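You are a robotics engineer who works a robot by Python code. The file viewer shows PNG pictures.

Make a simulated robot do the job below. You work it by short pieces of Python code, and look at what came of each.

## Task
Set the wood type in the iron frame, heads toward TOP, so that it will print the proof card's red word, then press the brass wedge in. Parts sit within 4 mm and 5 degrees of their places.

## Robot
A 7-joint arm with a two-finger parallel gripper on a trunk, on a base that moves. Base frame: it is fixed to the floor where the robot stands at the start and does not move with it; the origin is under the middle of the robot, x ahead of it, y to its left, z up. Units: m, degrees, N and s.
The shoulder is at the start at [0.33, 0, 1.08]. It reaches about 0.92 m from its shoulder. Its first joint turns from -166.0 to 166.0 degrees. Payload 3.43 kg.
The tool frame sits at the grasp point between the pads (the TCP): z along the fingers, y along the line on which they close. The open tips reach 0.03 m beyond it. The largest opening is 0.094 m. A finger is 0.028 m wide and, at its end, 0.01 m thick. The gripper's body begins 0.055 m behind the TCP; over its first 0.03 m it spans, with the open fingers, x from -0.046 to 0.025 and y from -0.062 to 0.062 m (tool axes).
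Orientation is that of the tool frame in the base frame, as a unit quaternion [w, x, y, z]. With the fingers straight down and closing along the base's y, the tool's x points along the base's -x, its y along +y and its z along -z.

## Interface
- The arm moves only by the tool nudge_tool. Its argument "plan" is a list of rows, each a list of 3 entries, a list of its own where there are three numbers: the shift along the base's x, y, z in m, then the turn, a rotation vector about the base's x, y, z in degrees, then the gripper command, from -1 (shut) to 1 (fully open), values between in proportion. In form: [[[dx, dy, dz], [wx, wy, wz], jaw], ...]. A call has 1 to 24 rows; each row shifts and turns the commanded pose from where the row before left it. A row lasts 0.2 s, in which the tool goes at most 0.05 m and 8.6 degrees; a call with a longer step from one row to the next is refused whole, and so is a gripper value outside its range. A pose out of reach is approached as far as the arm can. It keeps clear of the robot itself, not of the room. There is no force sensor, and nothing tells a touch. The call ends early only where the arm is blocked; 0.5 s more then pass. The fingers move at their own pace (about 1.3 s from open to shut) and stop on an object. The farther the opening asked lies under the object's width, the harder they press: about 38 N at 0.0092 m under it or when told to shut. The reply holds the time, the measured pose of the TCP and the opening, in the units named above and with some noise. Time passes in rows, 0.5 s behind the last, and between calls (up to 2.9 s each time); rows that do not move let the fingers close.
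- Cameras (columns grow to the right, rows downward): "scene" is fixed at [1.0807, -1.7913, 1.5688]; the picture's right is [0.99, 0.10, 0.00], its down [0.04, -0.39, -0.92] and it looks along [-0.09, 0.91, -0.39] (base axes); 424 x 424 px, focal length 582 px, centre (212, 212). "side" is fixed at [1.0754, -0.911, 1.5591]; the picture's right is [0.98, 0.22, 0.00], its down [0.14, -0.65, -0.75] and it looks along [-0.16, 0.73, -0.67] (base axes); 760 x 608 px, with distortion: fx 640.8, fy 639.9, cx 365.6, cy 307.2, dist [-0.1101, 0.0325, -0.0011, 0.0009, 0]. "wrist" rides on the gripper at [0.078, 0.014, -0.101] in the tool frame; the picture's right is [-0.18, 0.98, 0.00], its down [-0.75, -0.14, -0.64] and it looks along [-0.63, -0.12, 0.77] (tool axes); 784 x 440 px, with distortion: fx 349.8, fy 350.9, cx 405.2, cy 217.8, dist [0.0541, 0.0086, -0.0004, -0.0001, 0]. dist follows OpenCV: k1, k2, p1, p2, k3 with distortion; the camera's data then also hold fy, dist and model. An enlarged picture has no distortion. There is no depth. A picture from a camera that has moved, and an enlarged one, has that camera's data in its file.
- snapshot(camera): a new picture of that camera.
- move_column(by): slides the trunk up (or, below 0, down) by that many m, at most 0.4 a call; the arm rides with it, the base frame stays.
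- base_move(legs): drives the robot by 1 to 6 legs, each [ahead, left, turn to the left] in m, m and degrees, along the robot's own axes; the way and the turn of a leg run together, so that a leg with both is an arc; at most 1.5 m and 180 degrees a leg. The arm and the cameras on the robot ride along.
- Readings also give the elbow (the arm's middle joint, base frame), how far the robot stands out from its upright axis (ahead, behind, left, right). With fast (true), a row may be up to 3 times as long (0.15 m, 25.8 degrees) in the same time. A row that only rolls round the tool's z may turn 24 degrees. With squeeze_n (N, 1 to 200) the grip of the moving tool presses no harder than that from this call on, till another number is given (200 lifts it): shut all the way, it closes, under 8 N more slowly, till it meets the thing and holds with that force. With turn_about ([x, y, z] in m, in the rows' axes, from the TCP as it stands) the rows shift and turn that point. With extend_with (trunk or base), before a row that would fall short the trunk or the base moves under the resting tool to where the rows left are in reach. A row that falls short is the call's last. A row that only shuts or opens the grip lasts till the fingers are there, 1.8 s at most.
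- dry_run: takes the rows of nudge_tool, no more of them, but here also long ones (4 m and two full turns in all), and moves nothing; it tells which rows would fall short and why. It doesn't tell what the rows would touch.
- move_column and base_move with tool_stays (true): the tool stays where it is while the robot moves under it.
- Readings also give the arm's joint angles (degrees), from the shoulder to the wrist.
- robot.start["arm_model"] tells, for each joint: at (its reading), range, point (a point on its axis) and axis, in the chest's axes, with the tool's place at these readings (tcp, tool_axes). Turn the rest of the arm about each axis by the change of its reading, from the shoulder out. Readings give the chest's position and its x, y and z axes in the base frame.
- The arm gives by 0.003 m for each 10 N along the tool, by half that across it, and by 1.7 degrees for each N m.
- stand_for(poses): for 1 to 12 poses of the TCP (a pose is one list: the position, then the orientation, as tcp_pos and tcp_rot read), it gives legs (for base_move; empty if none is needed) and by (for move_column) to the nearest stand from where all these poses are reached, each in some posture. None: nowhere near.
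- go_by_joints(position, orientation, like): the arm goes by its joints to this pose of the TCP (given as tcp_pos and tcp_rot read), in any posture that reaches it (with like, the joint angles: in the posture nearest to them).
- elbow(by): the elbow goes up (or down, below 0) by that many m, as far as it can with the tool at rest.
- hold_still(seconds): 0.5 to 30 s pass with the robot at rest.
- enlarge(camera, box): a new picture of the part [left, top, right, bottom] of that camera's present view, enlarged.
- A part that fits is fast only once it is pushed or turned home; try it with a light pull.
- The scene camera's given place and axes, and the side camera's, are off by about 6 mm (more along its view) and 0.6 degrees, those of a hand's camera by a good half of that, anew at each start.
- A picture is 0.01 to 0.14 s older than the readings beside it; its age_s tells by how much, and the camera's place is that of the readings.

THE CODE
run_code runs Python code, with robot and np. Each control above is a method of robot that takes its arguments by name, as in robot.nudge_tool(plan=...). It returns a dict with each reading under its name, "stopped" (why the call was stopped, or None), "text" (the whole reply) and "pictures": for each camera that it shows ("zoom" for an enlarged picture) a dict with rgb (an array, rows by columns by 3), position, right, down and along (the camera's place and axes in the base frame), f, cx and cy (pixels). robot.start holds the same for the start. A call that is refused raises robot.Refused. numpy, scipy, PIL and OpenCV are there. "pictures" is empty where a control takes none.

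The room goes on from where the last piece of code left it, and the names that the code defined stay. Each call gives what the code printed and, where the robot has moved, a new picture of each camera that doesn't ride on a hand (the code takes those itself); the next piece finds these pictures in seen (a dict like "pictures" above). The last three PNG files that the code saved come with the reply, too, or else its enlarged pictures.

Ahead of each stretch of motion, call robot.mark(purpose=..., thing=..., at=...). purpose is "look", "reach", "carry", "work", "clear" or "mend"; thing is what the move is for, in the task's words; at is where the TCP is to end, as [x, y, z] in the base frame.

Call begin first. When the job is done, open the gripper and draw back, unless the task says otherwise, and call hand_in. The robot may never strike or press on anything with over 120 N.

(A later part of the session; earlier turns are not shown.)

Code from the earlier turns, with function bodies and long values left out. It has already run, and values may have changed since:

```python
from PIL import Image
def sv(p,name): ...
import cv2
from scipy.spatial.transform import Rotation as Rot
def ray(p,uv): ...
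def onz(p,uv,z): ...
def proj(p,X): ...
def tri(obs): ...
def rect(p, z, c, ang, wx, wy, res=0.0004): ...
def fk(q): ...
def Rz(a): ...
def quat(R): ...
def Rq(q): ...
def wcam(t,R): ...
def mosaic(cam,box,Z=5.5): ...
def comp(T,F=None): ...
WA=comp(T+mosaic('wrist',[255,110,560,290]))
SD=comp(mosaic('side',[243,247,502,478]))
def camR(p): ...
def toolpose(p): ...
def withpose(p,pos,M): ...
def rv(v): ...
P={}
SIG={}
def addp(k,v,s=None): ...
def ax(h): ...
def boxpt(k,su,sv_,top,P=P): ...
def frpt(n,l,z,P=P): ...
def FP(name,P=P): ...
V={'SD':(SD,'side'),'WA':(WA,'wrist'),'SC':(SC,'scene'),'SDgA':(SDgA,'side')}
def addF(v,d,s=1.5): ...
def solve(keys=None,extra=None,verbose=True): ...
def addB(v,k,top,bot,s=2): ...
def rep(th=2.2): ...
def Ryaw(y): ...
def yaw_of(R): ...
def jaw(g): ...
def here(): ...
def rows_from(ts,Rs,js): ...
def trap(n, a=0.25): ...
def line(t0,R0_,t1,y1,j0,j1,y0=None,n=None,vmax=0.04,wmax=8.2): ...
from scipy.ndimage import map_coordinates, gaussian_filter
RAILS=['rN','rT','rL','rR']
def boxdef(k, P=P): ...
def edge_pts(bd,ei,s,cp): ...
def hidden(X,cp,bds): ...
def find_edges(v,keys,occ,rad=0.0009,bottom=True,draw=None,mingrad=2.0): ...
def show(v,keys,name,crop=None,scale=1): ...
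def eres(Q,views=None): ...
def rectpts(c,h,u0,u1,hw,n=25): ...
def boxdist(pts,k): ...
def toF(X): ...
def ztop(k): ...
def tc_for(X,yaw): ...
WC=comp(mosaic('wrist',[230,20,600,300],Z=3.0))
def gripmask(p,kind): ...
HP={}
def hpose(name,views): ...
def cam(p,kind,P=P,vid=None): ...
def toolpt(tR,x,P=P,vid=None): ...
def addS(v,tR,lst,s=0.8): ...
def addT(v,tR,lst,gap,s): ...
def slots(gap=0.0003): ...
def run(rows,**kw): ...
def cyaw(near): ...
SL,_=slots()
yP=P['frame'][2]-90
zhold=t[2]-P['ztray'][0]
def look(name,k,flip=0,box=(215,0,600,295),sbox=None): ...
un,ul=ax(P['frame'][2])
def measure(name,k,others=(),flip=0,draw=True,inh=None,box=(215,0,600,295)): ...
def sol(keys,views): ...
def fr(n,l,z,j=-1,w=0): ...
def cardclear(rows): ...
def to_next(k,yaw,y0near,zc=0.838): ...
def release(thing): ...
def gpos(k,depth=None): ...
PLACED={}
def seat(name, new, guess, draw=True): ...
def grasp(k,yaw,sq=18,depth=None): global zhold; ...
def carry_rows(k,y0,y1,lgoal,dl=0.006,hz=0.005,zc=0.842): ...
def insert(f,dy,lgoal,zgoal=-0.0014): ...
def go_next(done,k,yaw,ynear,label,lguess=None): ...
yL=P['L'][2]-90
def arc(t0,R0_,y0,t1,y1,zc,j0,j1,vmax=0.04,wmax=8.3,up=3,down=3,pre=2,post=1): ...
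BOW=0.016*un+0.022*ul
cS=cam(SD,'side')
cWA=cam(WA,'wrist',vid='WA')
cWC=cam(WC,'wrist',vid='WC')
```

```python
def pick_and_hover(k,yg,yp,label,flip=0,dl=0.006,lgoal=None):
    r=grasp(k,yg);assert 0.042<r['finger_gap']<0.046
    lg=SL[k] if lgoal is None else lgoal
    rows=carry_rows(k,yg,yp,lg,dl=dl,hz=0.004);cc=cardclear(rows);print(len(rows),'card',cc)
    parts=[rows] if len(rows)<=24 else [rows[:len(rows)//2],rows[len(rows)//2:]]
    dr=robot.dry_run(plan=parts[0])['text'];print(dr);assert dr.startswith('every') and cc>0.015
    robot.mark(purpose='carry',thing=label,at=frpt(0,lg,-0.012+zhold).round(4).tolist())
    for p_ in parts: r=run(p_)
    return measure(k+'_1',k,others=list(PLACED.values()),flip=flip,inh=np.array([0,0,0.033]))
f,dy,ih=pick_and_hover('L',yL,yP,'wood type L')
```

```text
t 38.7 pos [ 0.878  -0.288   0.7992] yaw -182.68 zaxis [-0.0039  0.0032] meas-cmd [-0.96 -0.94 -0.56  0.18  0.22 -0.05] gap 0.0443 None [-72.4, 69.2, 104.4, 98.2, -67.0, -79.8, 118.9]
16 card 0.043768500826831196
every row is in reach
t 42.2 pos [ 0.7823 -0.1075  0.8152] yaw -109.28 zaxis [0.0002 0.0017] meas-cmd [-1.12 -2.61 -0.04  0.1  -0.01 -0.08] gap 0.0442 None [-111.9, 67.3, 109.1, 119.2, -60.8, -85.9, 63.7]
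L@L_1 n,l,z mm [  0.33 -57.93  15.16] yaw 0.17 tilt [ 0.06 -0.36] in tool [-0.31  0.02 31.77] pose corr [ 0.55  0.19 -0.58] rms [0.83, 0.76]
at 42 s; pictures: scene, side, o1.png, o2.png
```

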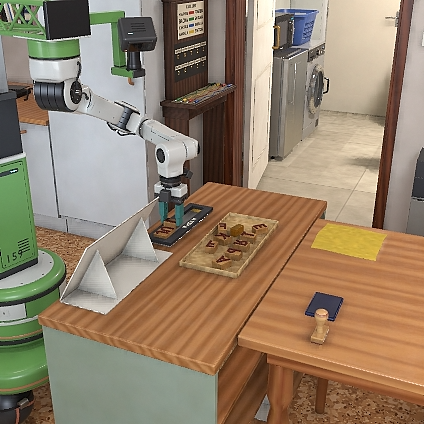

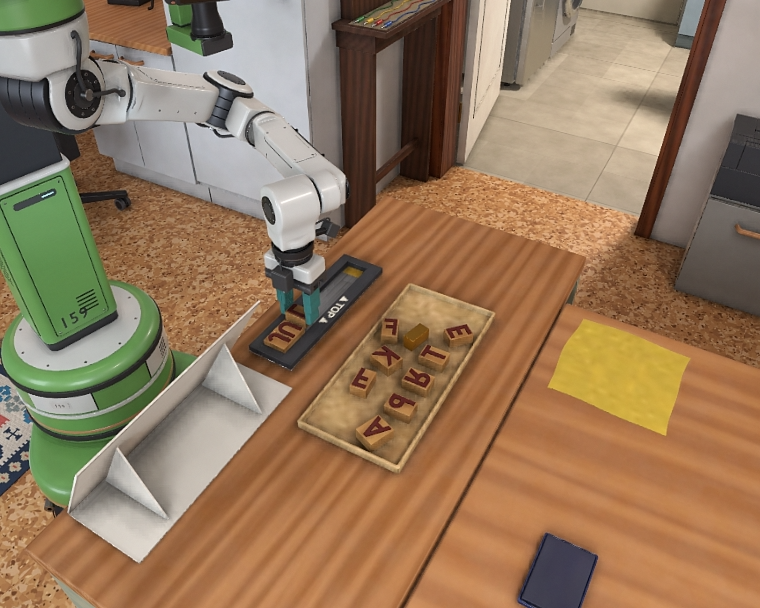

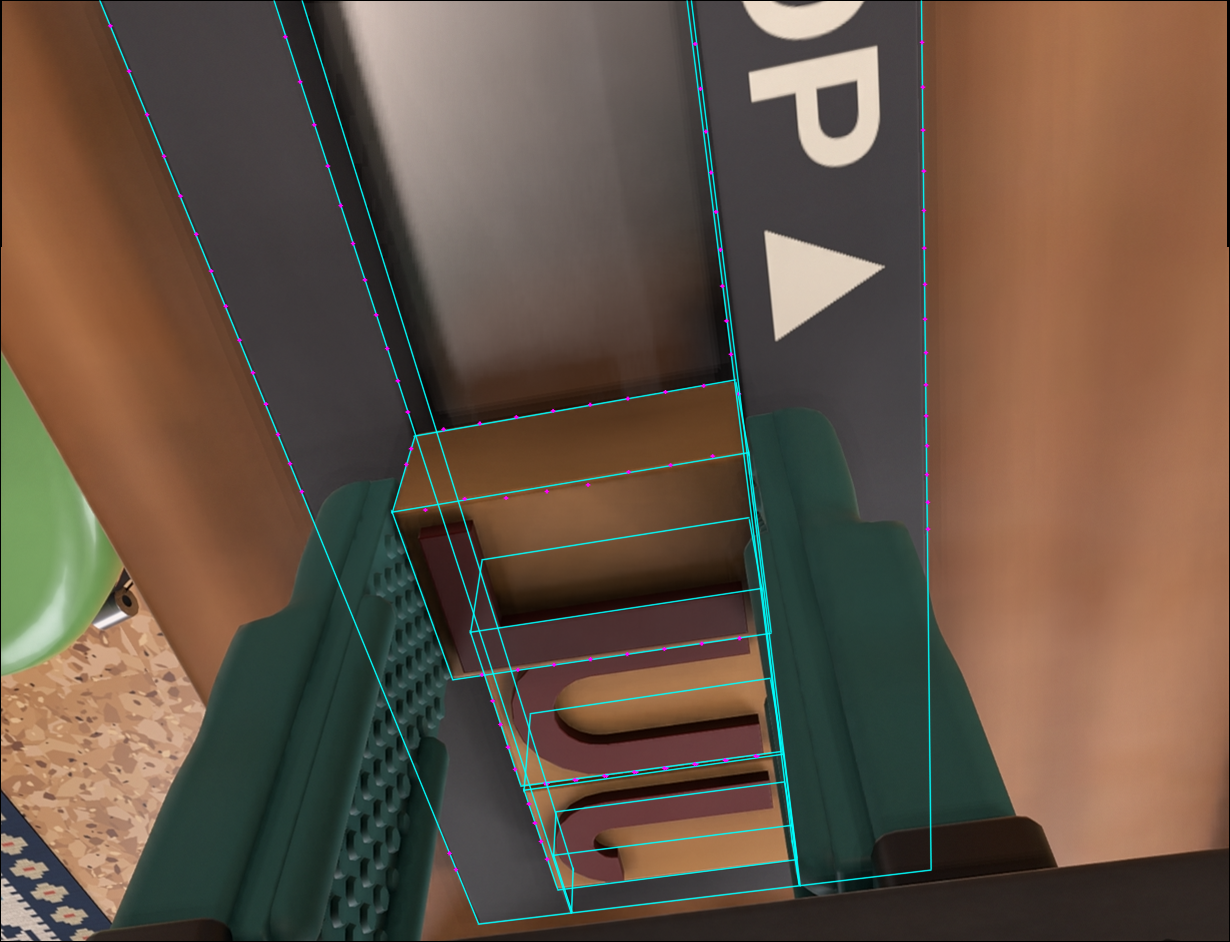

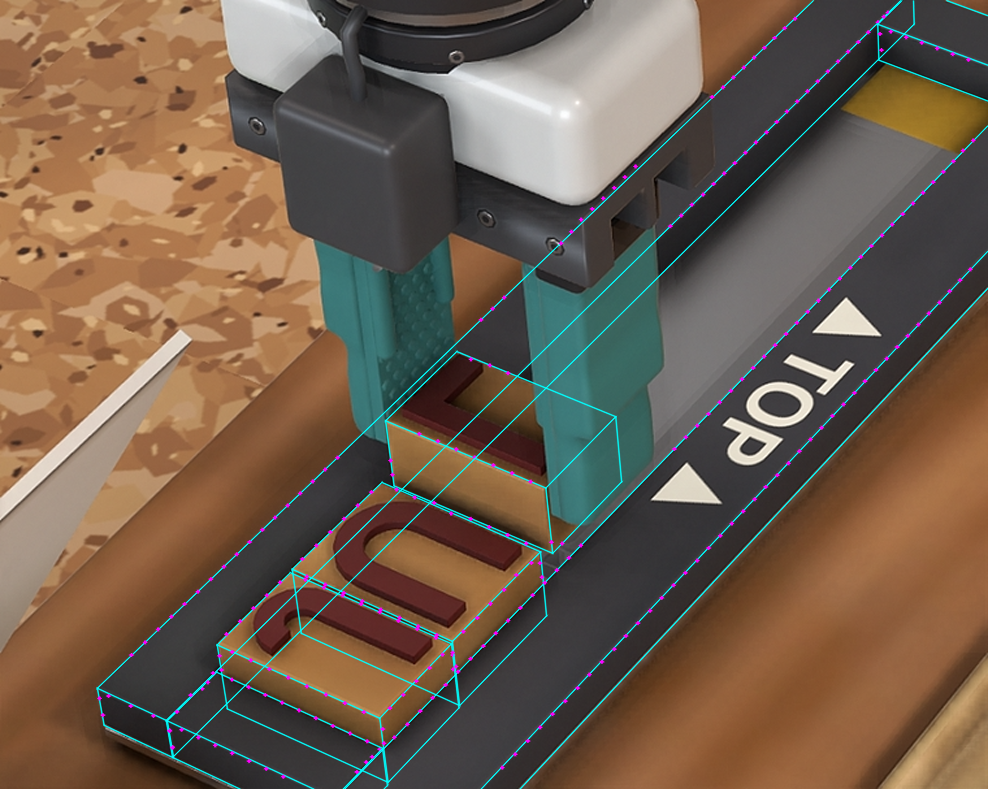

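```python
def set_down(k,f,dy,ih,flip=0,lgoal=None,nb=0.2):
    lg=SL[k] if lgoal is None else lgoal;oth=list(PLACED.values())
    n=-f[0]*1000-nb;dz=11.6-f[2]*1000
    run([fr(n*0.6,0,dz/2,w=-dy/2),fr(n*0.4,0,dz/2,w=-dy/2)])
    f,dy,ih=measure(k+'_2',k,others=oth,inh=ih,flip=flip,draw=False)
    if abs(f[0])>0.0007 or abs((dy+90)%180-90)>0.9: print('NOT CENTRED');show('W'+k+'_2',[k+'@'+k+'_2']+RAILS,'o1.png');return f,dy,ih
    zg=max(-0.0014,0.0008-(ih[2]-0.030))
    insert(f+[nb/1000,0,0],dy,lg,zg)
    return measure(k+'_3',k,others=oth,inh=ih,flip=flip)
f,dy,ih=set_down('L',f,dy,ih)
```

```text
t 43.0 pos [ 0.7827 -0.1074  0.8098] yaw -109.29 zaxis [-0.0001  0.0024] meas-cmd [-0.26 -2.61 -1.82  0.14  0.01  0.08] gap 0.0442 None [-112.1, 67.2, 109.5, 118.8, -60.5, -85.4, 64.2]
L@L_2 n,l,z mm [  0.08 -56.41  11.57] yaw -0.05 tilt [ 0.01 -0.35] in tool [-0.17  0.14 31.59] pose corr [0.32 1.43 0.98] rms [0.92, 0.64]
t 44.2 pos [ 0.7815 -0.1105  0.7987] yaw -109.23 zaxis [0.0001 0.0039] meas-cmd [ 0.39 -1.32 -0.57  0.22 -0.    0.1 ] gap 0.0442 None [-112.0, 66.1, 110.8, 118.1, -58.9, -84.5, 63.9]
L@L_3 n,l,z mm [ -0.3  -61.33  -1.02] yaw -0.19 tilt [ 1.66 -0.2 ] in tool [-0.3   0.05 31.76] pose corr [-0.34  0.15 -0.34] rms [0.93, 0.54]
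at 44 s; pictures: scene, side, o1.png, o2.png
```

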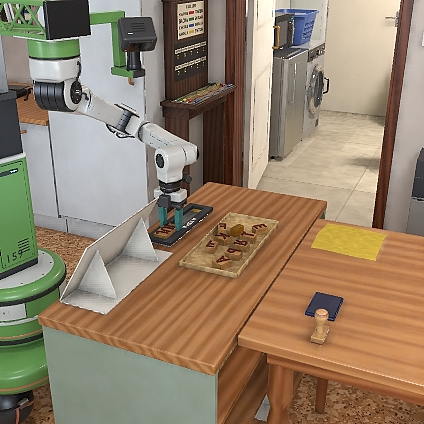

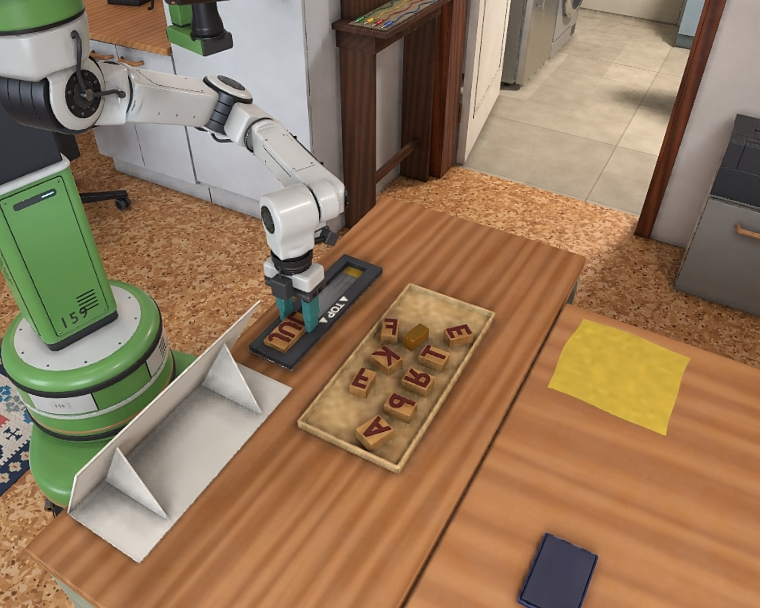

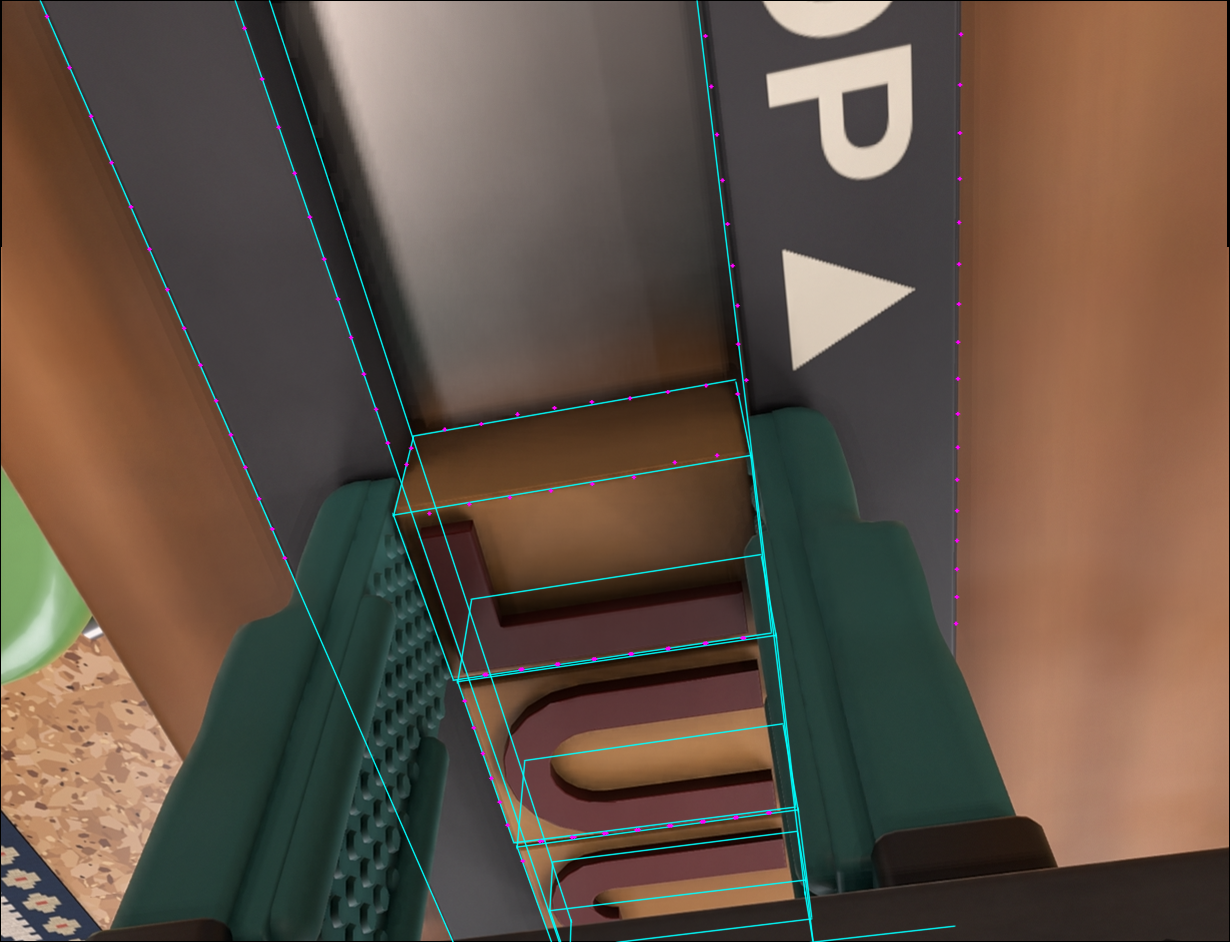

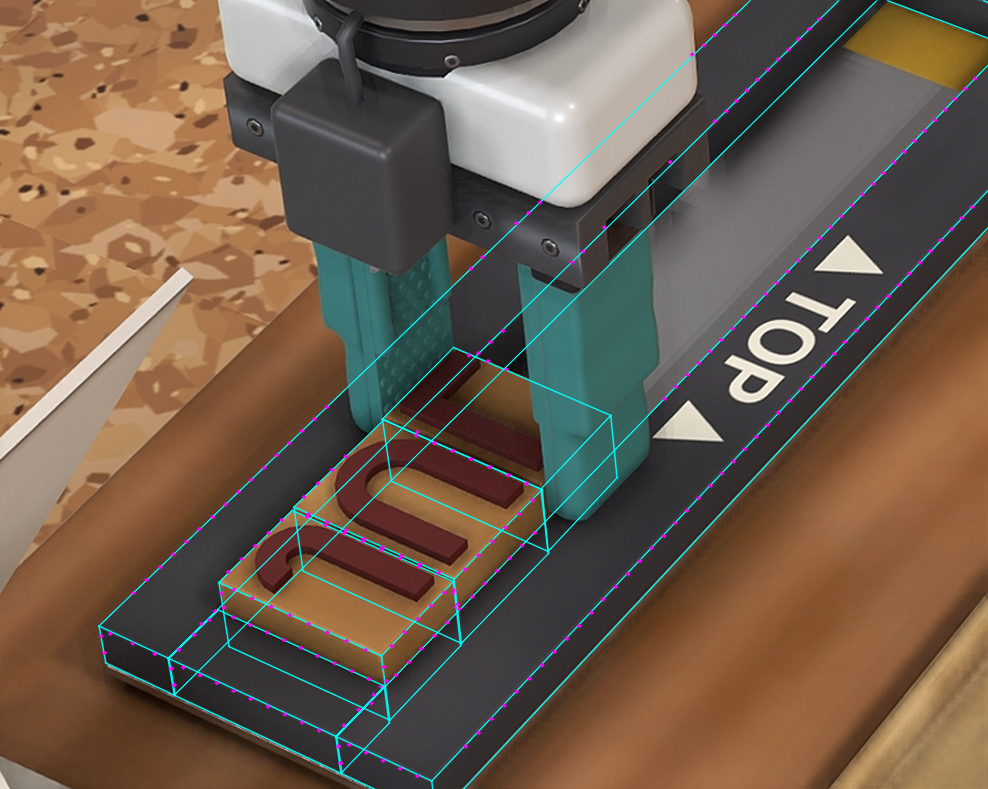

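```python
BOW=np.zeros(3)
yK=P['K'][2]-90-180;print(yK)
go_next('L','K',yK,-109,'wood type K')
```

```text
-125.01469895426058
8 card 0.051200770579925746 every row is in reach
t 44.9 pos [ 0.7804 -0.1098  0.7981] yaw -109.16 zaxis [-0.0004  0.0021] meas-cmd [-0.68 -0.55 -1.22  0.12  0.03  0.16] gap 0.0559 None [-112.1, 66.1, 111.0, 118.2, -58.9, -84.5, 63.9]
t 46.9 pos [ 0.953  -0.169   0.8211] yaw -124.74 zaxis [0.0005 0.0005] meas-cmd [ 0.66  1.64 -1.58  0.03 -0.03  0.28] gap 0.0559 None [-83.6, 68.0, 95.6, 88.3, -68.0, -84.2, 84.6]
J [   0.39 -123.3    -1.33] yaw 0.49 gap 0.13 [0.09 0.08]
U [  0.03 -92.5   -1.34] yaw -0.21 gap 0.39 [0.05 0.06]
L [ -0.01 -61.48  -0.65] yaw -0.78 gap 0.16 [0.18 0.04]
at 47 s; pictures: scene, side, o3.png, o1.png
```

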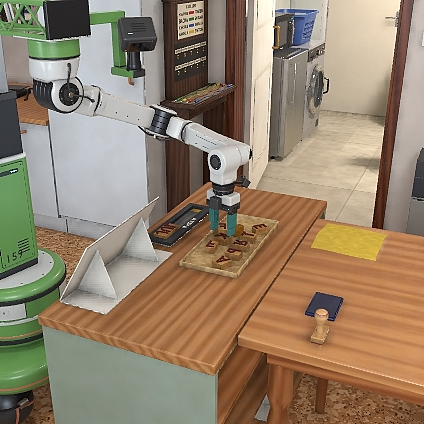

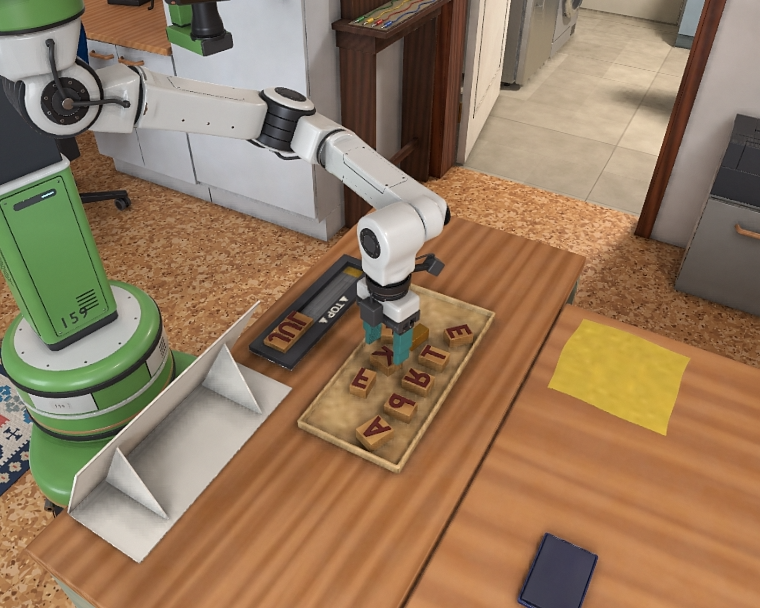

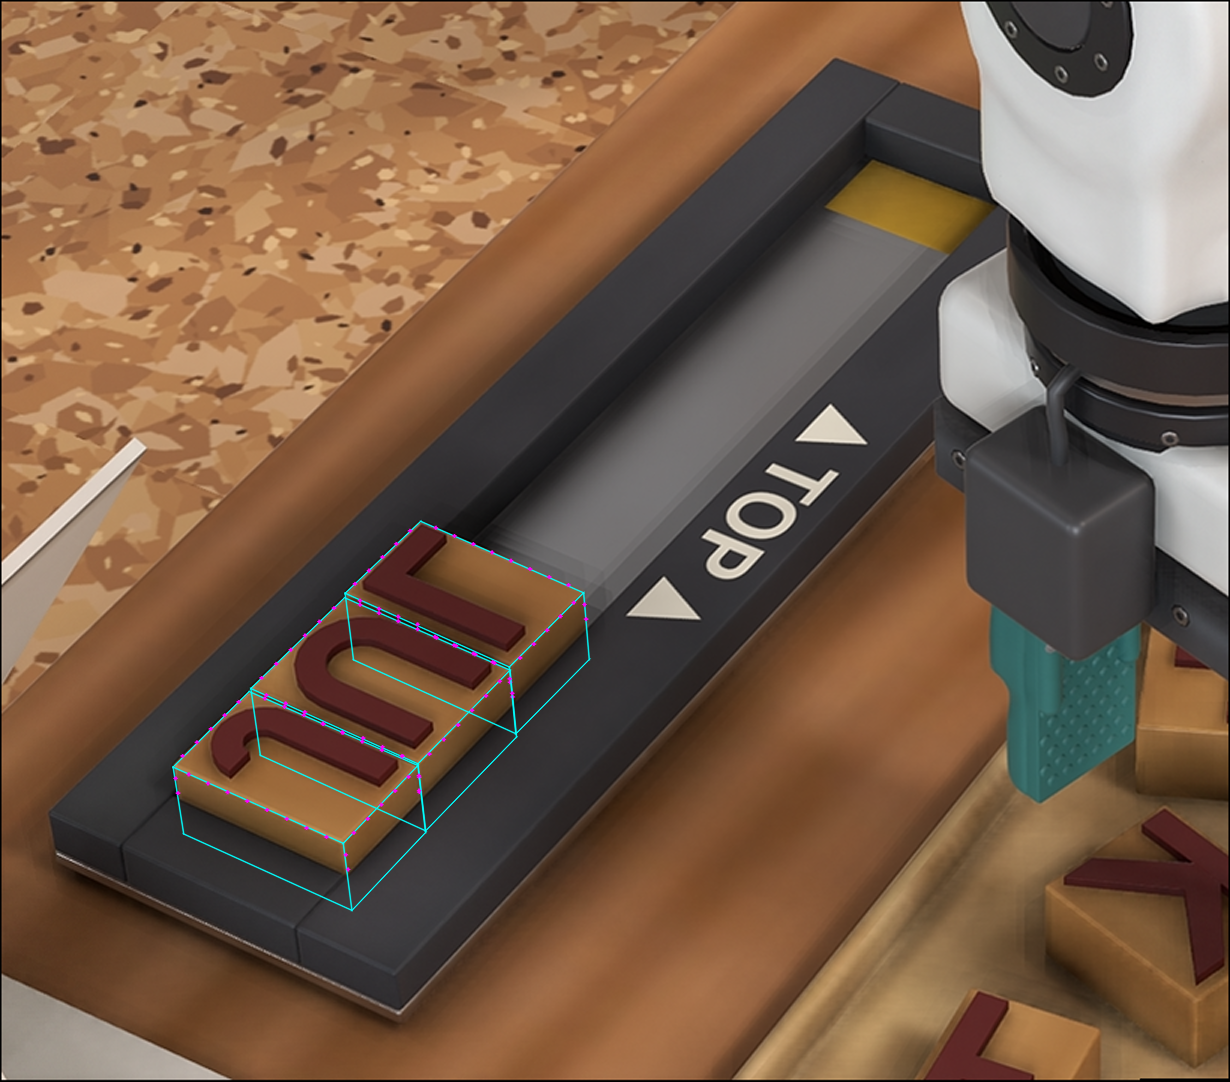

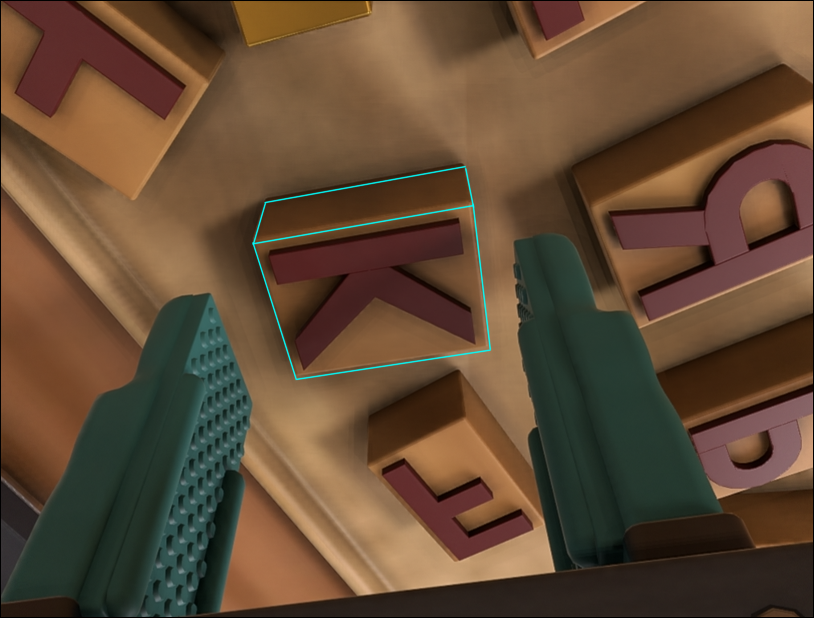

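```python
yQ=yP+180
f,dy,ih=pick_and_hover('K',yK,yQ,'wood type K',flip=-180,dl=0.007)
```

```text
t 49.6 pos [ 0.953  -0.1724  0.7993] yaw -124.70 zaxis [0.0001 0.0012] meas-cmd [ 0.66 -1.83 -0.39  0.07 -0.01  0.31] gap 0.044 None [-82.8, 66.6, 97.3, 85.9, -66.7, -81.7, 85.2]
31 card 0.05016091052626739
every row is in reach
t 53.1 pos [ 0.8727 -0.1224  0.8412] yaw -27.06 zaxis [ 0.0026 -0.0007] meas-cmd [-0.52 -0.02 -0.8  -0.04 -0.15  0.05] gap 0.044 None [-101.2, 57.0, 90.2, 106.6, -58.0, -98.8, -9.1]
t 56.5 pos [ 0.7948 -0.0749  0.814 ] yaw 70.89 zaxis [0.0039 0.004 ] meas-cmd [ 0.72 -0.69 -1.19  0.23 -0.22  0.09] gap 0.044 None [-120.7, 53.5, 99.4, 116.7, -53.2, -98.5, -100.3]
K@K_1 n,l,z mm [  1.8  -22.98  14.32] yaw 0.32 tilt [-0.68  0.17] in tool [-0.38 -0.02 31.65] pose corr [ 0.69 -0.65 -0.4 ] rms [1.19, 0.74]
at 56 s; pictures: scene, side, o1.png, o2.png
```

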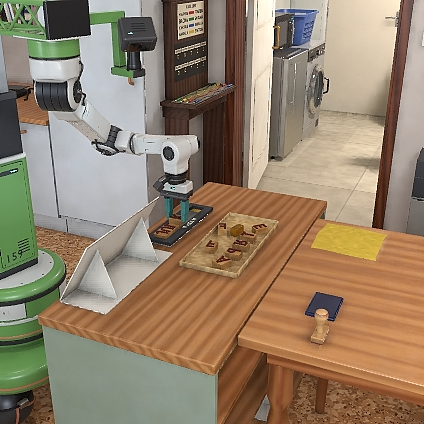

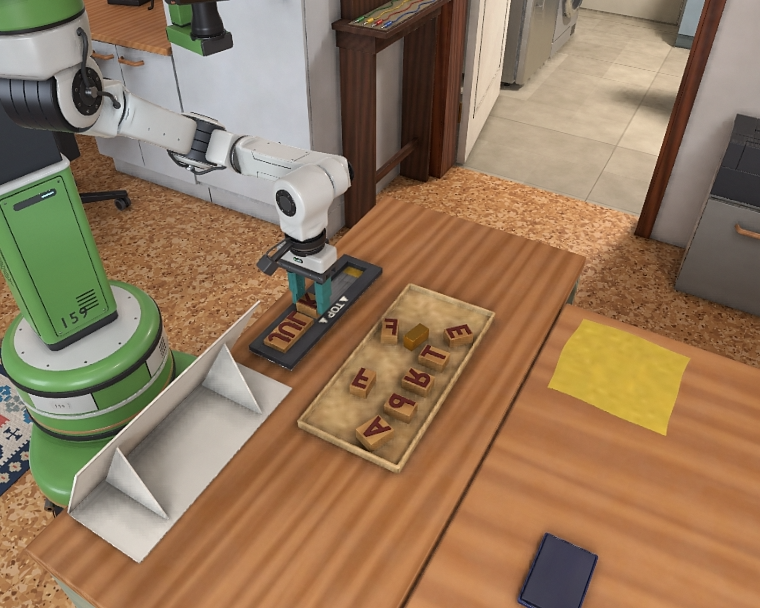

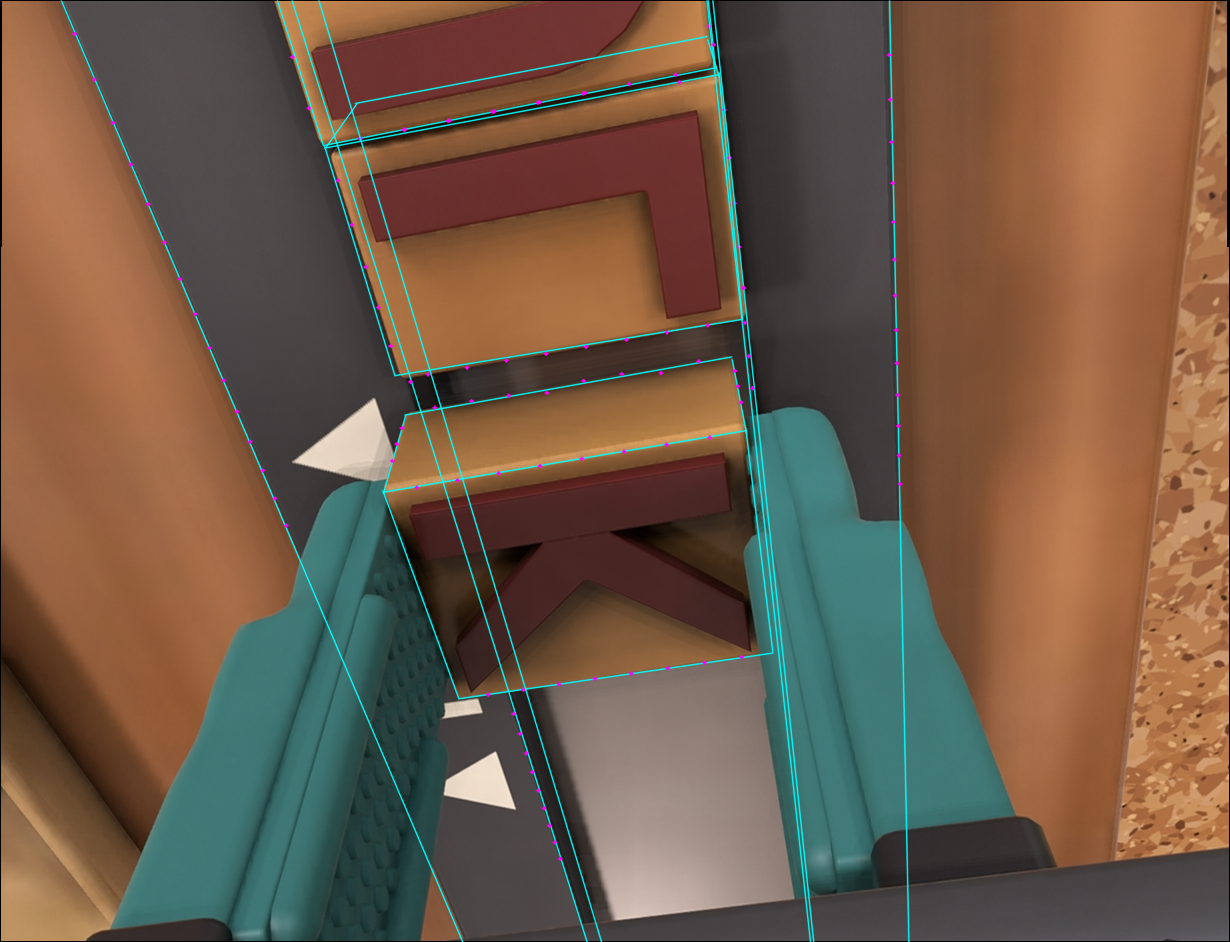

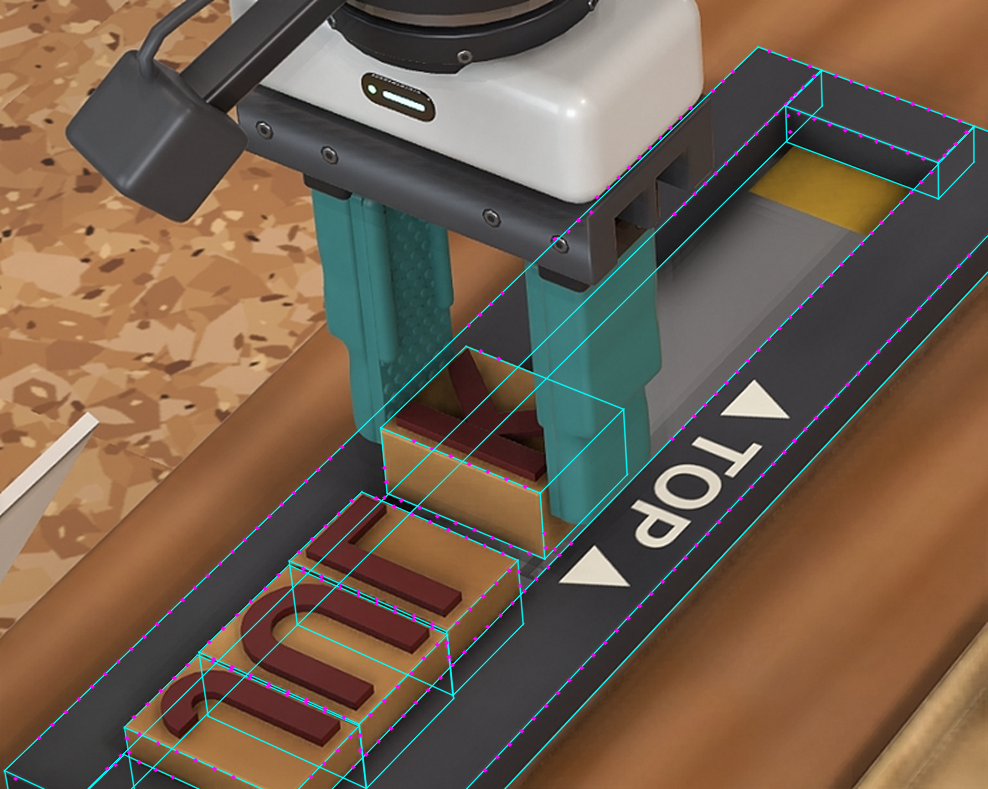

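```python
def prof(v,X0,X1,half=0.004,dirn=None,n=None):
    p,kind=V[v];c=cam(p,kind,vid=v);o=np.arange(-half,half,0.00005);al=np.linspace(0,1,25)
    X=X0+(X1-X0)*al[None,:,None]+o[:,None,None]*dirn
    q=proj(c,X.reshape(-1,3)).reshape(len(o),len(al),2)
    return o,np.stack([map_coordinates(p['rgb'][...,ch].astype(float),[q[...,1],q[...,0]],order=1).mean(1) for ch in range(3)],1)
WK=comp(mosaic('wrist',[280,0,470,230],Z=5.8));V['WKz']=(WK,'wrist');HP['WKz']='pK_1'
c=cam(WK,'wrist',vid='WKz')
im,fm=rect(c,P['frame'][3]+0.0085,frpt(0,-0.065,0)[:2],P['frame'][2],0.06,0.06,res=0.00005)
im=im.copy()
for i in range(0,1200,100):
    cv2.line(im,(i,0),(i,12),(255,255,255),1);cv2.line(im,(0,i),(12,i),(255,255,255),1)
Image.fromarray(im).save('o1.png')
o,pr=prof('WKz',frpt(0.0205,-0.061,0.0085),frpt(0.0215,-0.061,0.0085),half=0.018,dirn=ul)
g=np.linalg.norm(np.gradient(gaussian_filter(pr,(1,0)),axis=0),axis=1)
from scipy.signal import find_peaks
i,_=find_peaks(g,height=2);print([(round((o[a]-0.061)*1000,2),round(g[a],1)) for a in i])
o,pr=prof('WKz',frpt(0,-0.058,0.0085),frpt(0,-0.052,0.0085),half=0.026,dirn=un)
g=np.linalg.norm(np.gradient(gaussian_filter(pr,(1,0)),axis=0),axis=1)
i,_=find_peaks(g,height=2);print([(round((o[a])*1000,2),round(g[a],1)) for a in i])
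```

```text
[(np.float64(-78.25), np.float64(2.3)), (np.float64(-78.0), np.float64(6.0)), (np.float64(-77.35), np.float64(3.0)), (np.float64(-76.2), np.float64(8.4)), (np.float64(-75.65), np.float64(36.1)), (np.float64(-75.35), np.float64(3.5)), (np.float64(-74.75), np.float64(31.1)), (np.float64(-74.05), np.float64(4.7)), (np.float64(-73.85), np.float64(6.4)), (np.float64(-47.3), np.float64(9.0)), (np.float64(-46.95), np.float64(22.8))]
[(np.float64(-23.5), np.float64(3.0)), (np.float64(-23.15), np.float64(3.9)), (np.float64(-22.8), np.float64(43.3)), (np.float64(-22.55), np.float64(6.1)), (np.float64(-22.25), np.float64(2.0)), (np.float64(-21.95), np.float64(6.7)), (np.float64(-21.15), np.float64(2.1)), (np.float64(-20.85), np.float64(2.4)), (np.float64(-20.65), np.float64(2.2)), (np.float64(-19.85), np.float64(10.2)), (np.float64(-19.65), np.float64(11.5)), (np.float64(-13.1), np.float64(6.7)), (np.float64(-12.9), np.float64(8.3)), (np.float64(-12.15), np.float64(4.0)), (np.float64(-11.85), np.float64(3.9)), (np.float64(-11.65), np.float64(3.0)), (np.float64(22.1), np.float64(35.4))]
at 56 s; pictures: o1.png
```

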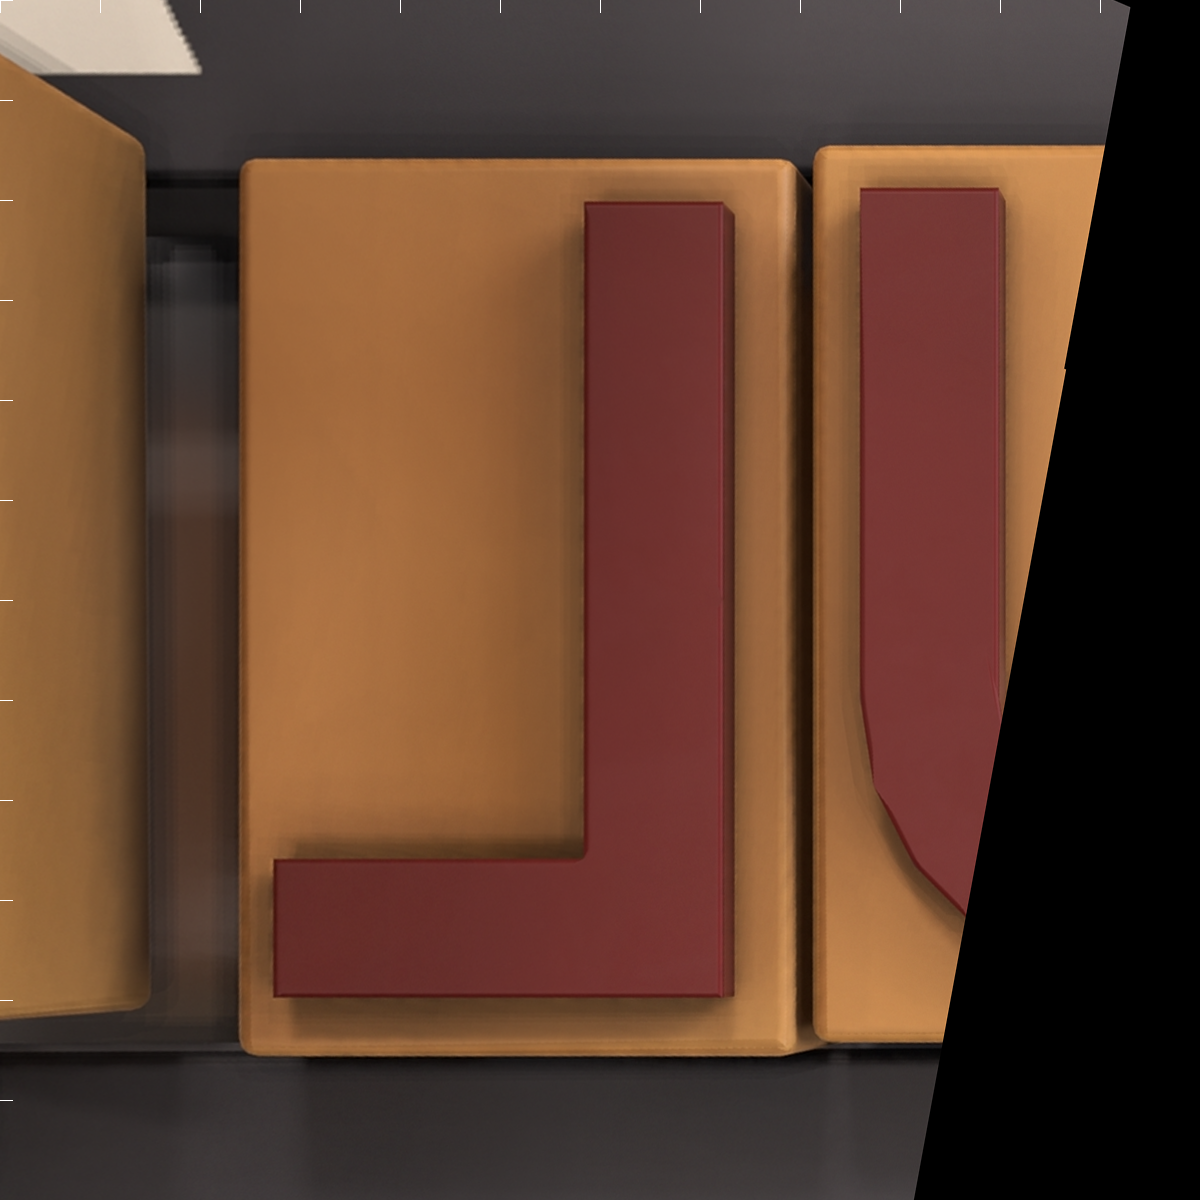

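```python
def fixseat(k,l=None,n=None):
    key=PLACED[k];H=P['wdim'][1] if k=='W' else P['pdim'][1];f=toF(P[key][:3])
    P[key][:3]=frpt(f[0] if n is None else n,f[1] if l is None else l,-0.0118+H/2);P[key][4:]=0
    SIG[key]=(P[key].copy(),np.array([.002,.002,.0001,2,.05,.05]))
fixseat('J',-0.1231);fixseat('U',-0.0925,0.0003);fixseat('L',-0.0609,-0.0003);P['L@set'][3]=P['frame'][2]
f,dy,ih=measure('K_1','K',others=list(PLACED.values()),flip=-180,inh=ih,draw=False)
f,dy,ih=set_down('K',f,dy,ih,flip=-180,nb=0)
```

```text
K@K_1 n,l,z mm [  1.73 -22.99  14.36] yaw 0.34 tilt [-0.63  0.16] in tool [-0.39 -0.05 31.62] pose corr [ 0.59 -0.64 -0.38] rms [0.56, 0.79]
t 57.2 pos [ 0.7928 -0.0746  0.8099] yaw 70.78 zaxis [0.0052 0.001 ] meas-cmd [ 0.42 -1.03 -2.58  0.06 -0.3   0.32] gap 0.044 None [-121.2, 53.3, 100.0, 116.8, -52.8, -98.2, -100.2]
K@K_2 n,l,z mm [ -0.32 -23.85  11.3 ] yaw 0.11 tilt [-0.95  0.12] in tool [-0.25  0.02 31.4 ] pose corr [ 0.38 -0.8   0.48] rms [0.6, 0.69]
t 58.4 pos [ 0.7924 -0.0788  0.7977] yaw 70.40 zaxis [0.0045 0.0034] meas-cmd [ 1.63  0.46 -2.84  0.19 -0.26  0.05] gap 0.044 None [-121.4, 52.6, 101.4, 116.1, -51.5, -97.1, -99.7]
K@K_3 n,l,z mm [  0.06 -28.35  -0.36] yaw -0.07 tilt [ 2.03 -0.27] in tool [ 0.2   0.09 31.22] pose corr [-0.11 -0.72  0.8 ] rms [0.62, 0.69]
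at 58 s; pictures: scene, side, o1.png, o2.png
```

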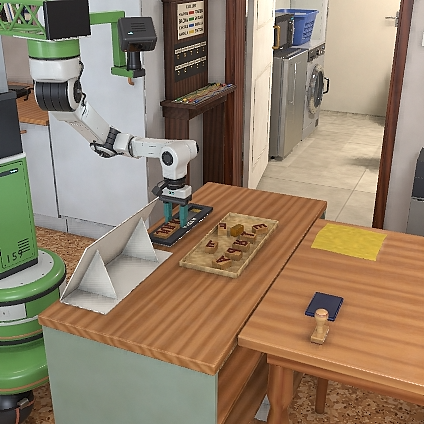

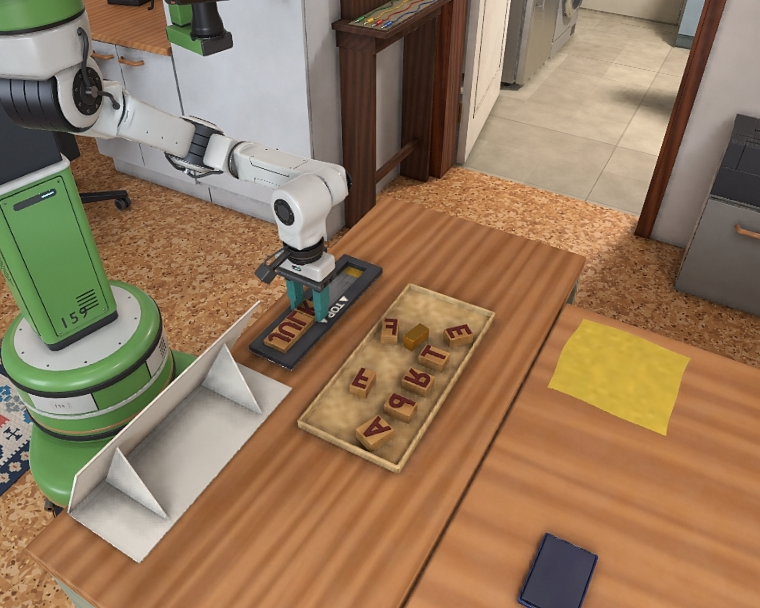

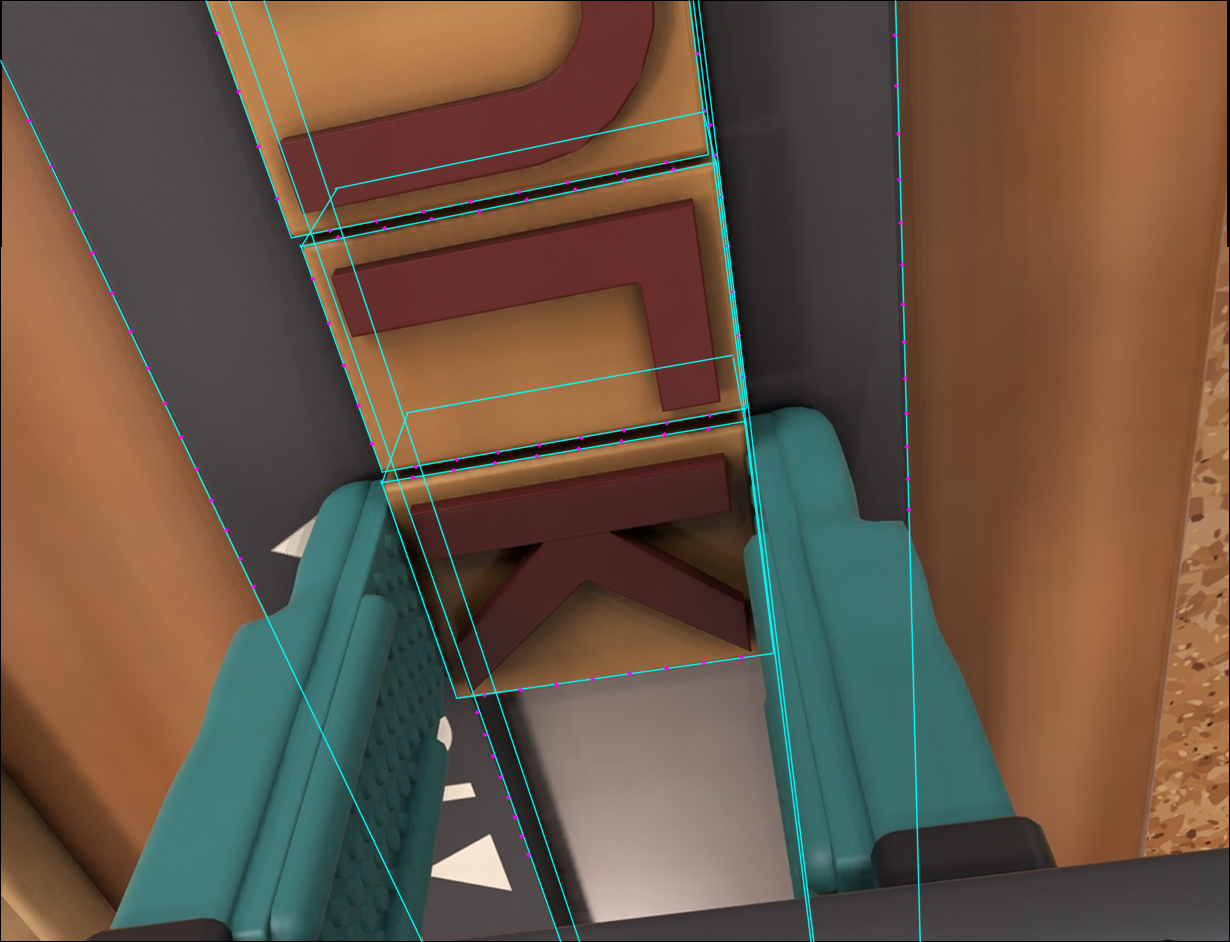

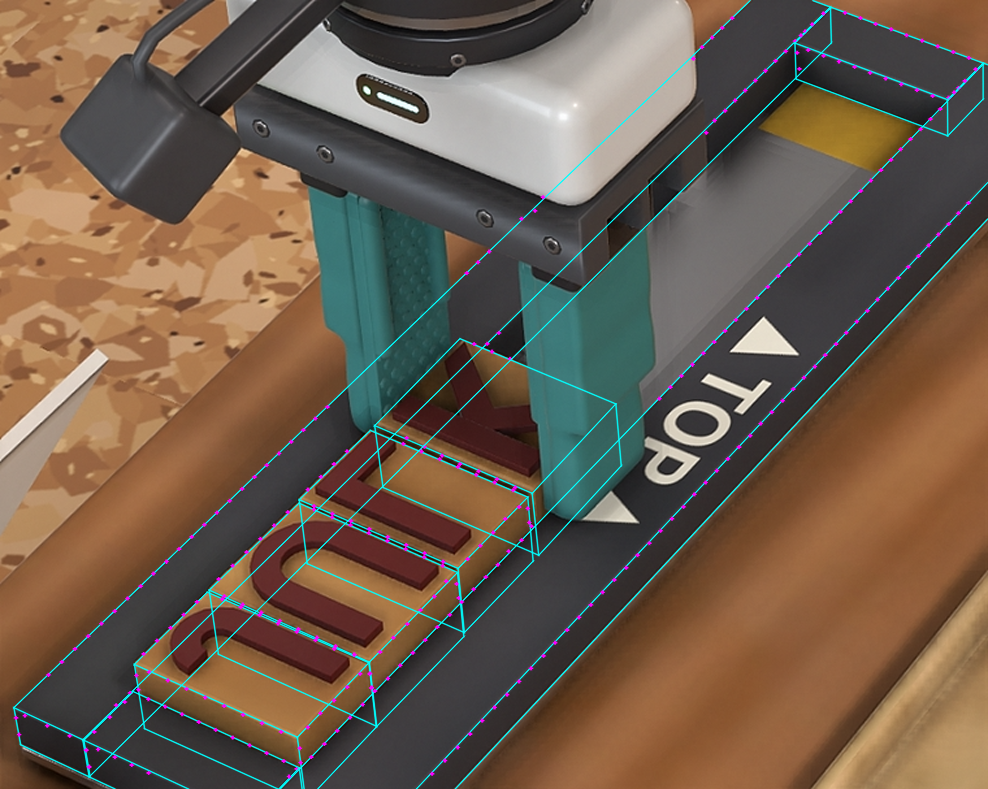

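```python
r=run([fr(0,-0.8,-0.2),fr(0,-0.6,-0.1)])
def seat(name,new,guess,draw=True):
    p=comp(mosaic('side',[243,247,392,378]));V[name]=(p,'side')
    for k,l in zip(new,guess):
        H=P['wdim'][1] if k=='W' else P['pdim'][1]
        addp(k+'@set',np.r_[frpt(0,l,-0.0118+H/2),P['frame'][2],0,0],[.002,.002,.0001,2,.05,.05]);PLACED[k]=k+'@set'
    ks=list(PLACED.values())
    for rad in (0.0012,0.0008,0.0006):
        find_edges(name,ks+RAILS,ks+RAILS,rad=rad,mingrad=1.5,bottom=False);sol(ks,[name])
    e=-P['fdim'][1]
    for k,key in PLACED.items():
        f=toF(P[key][:3]);print(k,(f*1000).round(2),'yaw %.2f'%(P[key][3]-P['frame'][2]),'gap %.2f'%((f[1]-P[k][3]/2-e)*1000));e=f[1]+P[k][3]/2
    if draw: show(name,ks,'o3.png',scale=1.2)
    return e
yA=P['A'][2]+90;print(yA)
BOW=0.02*un+0.03*ul
go_next('K','A',yA,71,'wood type A')
```

```text
t 59.1 pos [ 0.7917 -0.0791  0.7978] yaw 70.38 zaxis [0.0053 0.0044] meas-cmd [ 1.39  1.46 -2.45  0.25 -0.3   0.03] gap 0.044 None [-121.4, 52.5, 101.6, 116.3, -51.3, -97.2, -99.8]
-39.83142539789375
17 card 0.030356033959775753 every row is in reach
t 59.8 pos [ 0.7917 -0.0791  0.7977] yaw 70.36 zaxis [0.0035 0.0044] meas-cmd [ 1.34  1.45 -2.52  0.25 -0.2   0.01] gap 0.0562 None [-121.3, 52.4, 101.6, 116.2, -51.4, -97.3, -99.8]
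t 63.7 pos [ 0.9649 -0.3248  0.8203] yaw -39.76 zaxis [0.0046 0.0004] meas-cmd [ 1.06 -0.47 -2.41  0.02 -0.26  0.08] gap 0.0562 None [-62.0, 66.3, 91.0, 80.6, -66.5, -85.3, -13.2]
J [   0.26 -123.18   -1.53] yaw 0.42 gap 0.25
U [ -0.02 -92.28  -1.53] yaw 0.01 gap 0.48
L [ -0.66 -60.74  -1.53] yaw -0.12 gap 0.68
K [ -0.36 -29.45  -1.53] yaw -1.39 gap 0.02
at 64 s; pictures: scene, side, o3.png, o1.png
```

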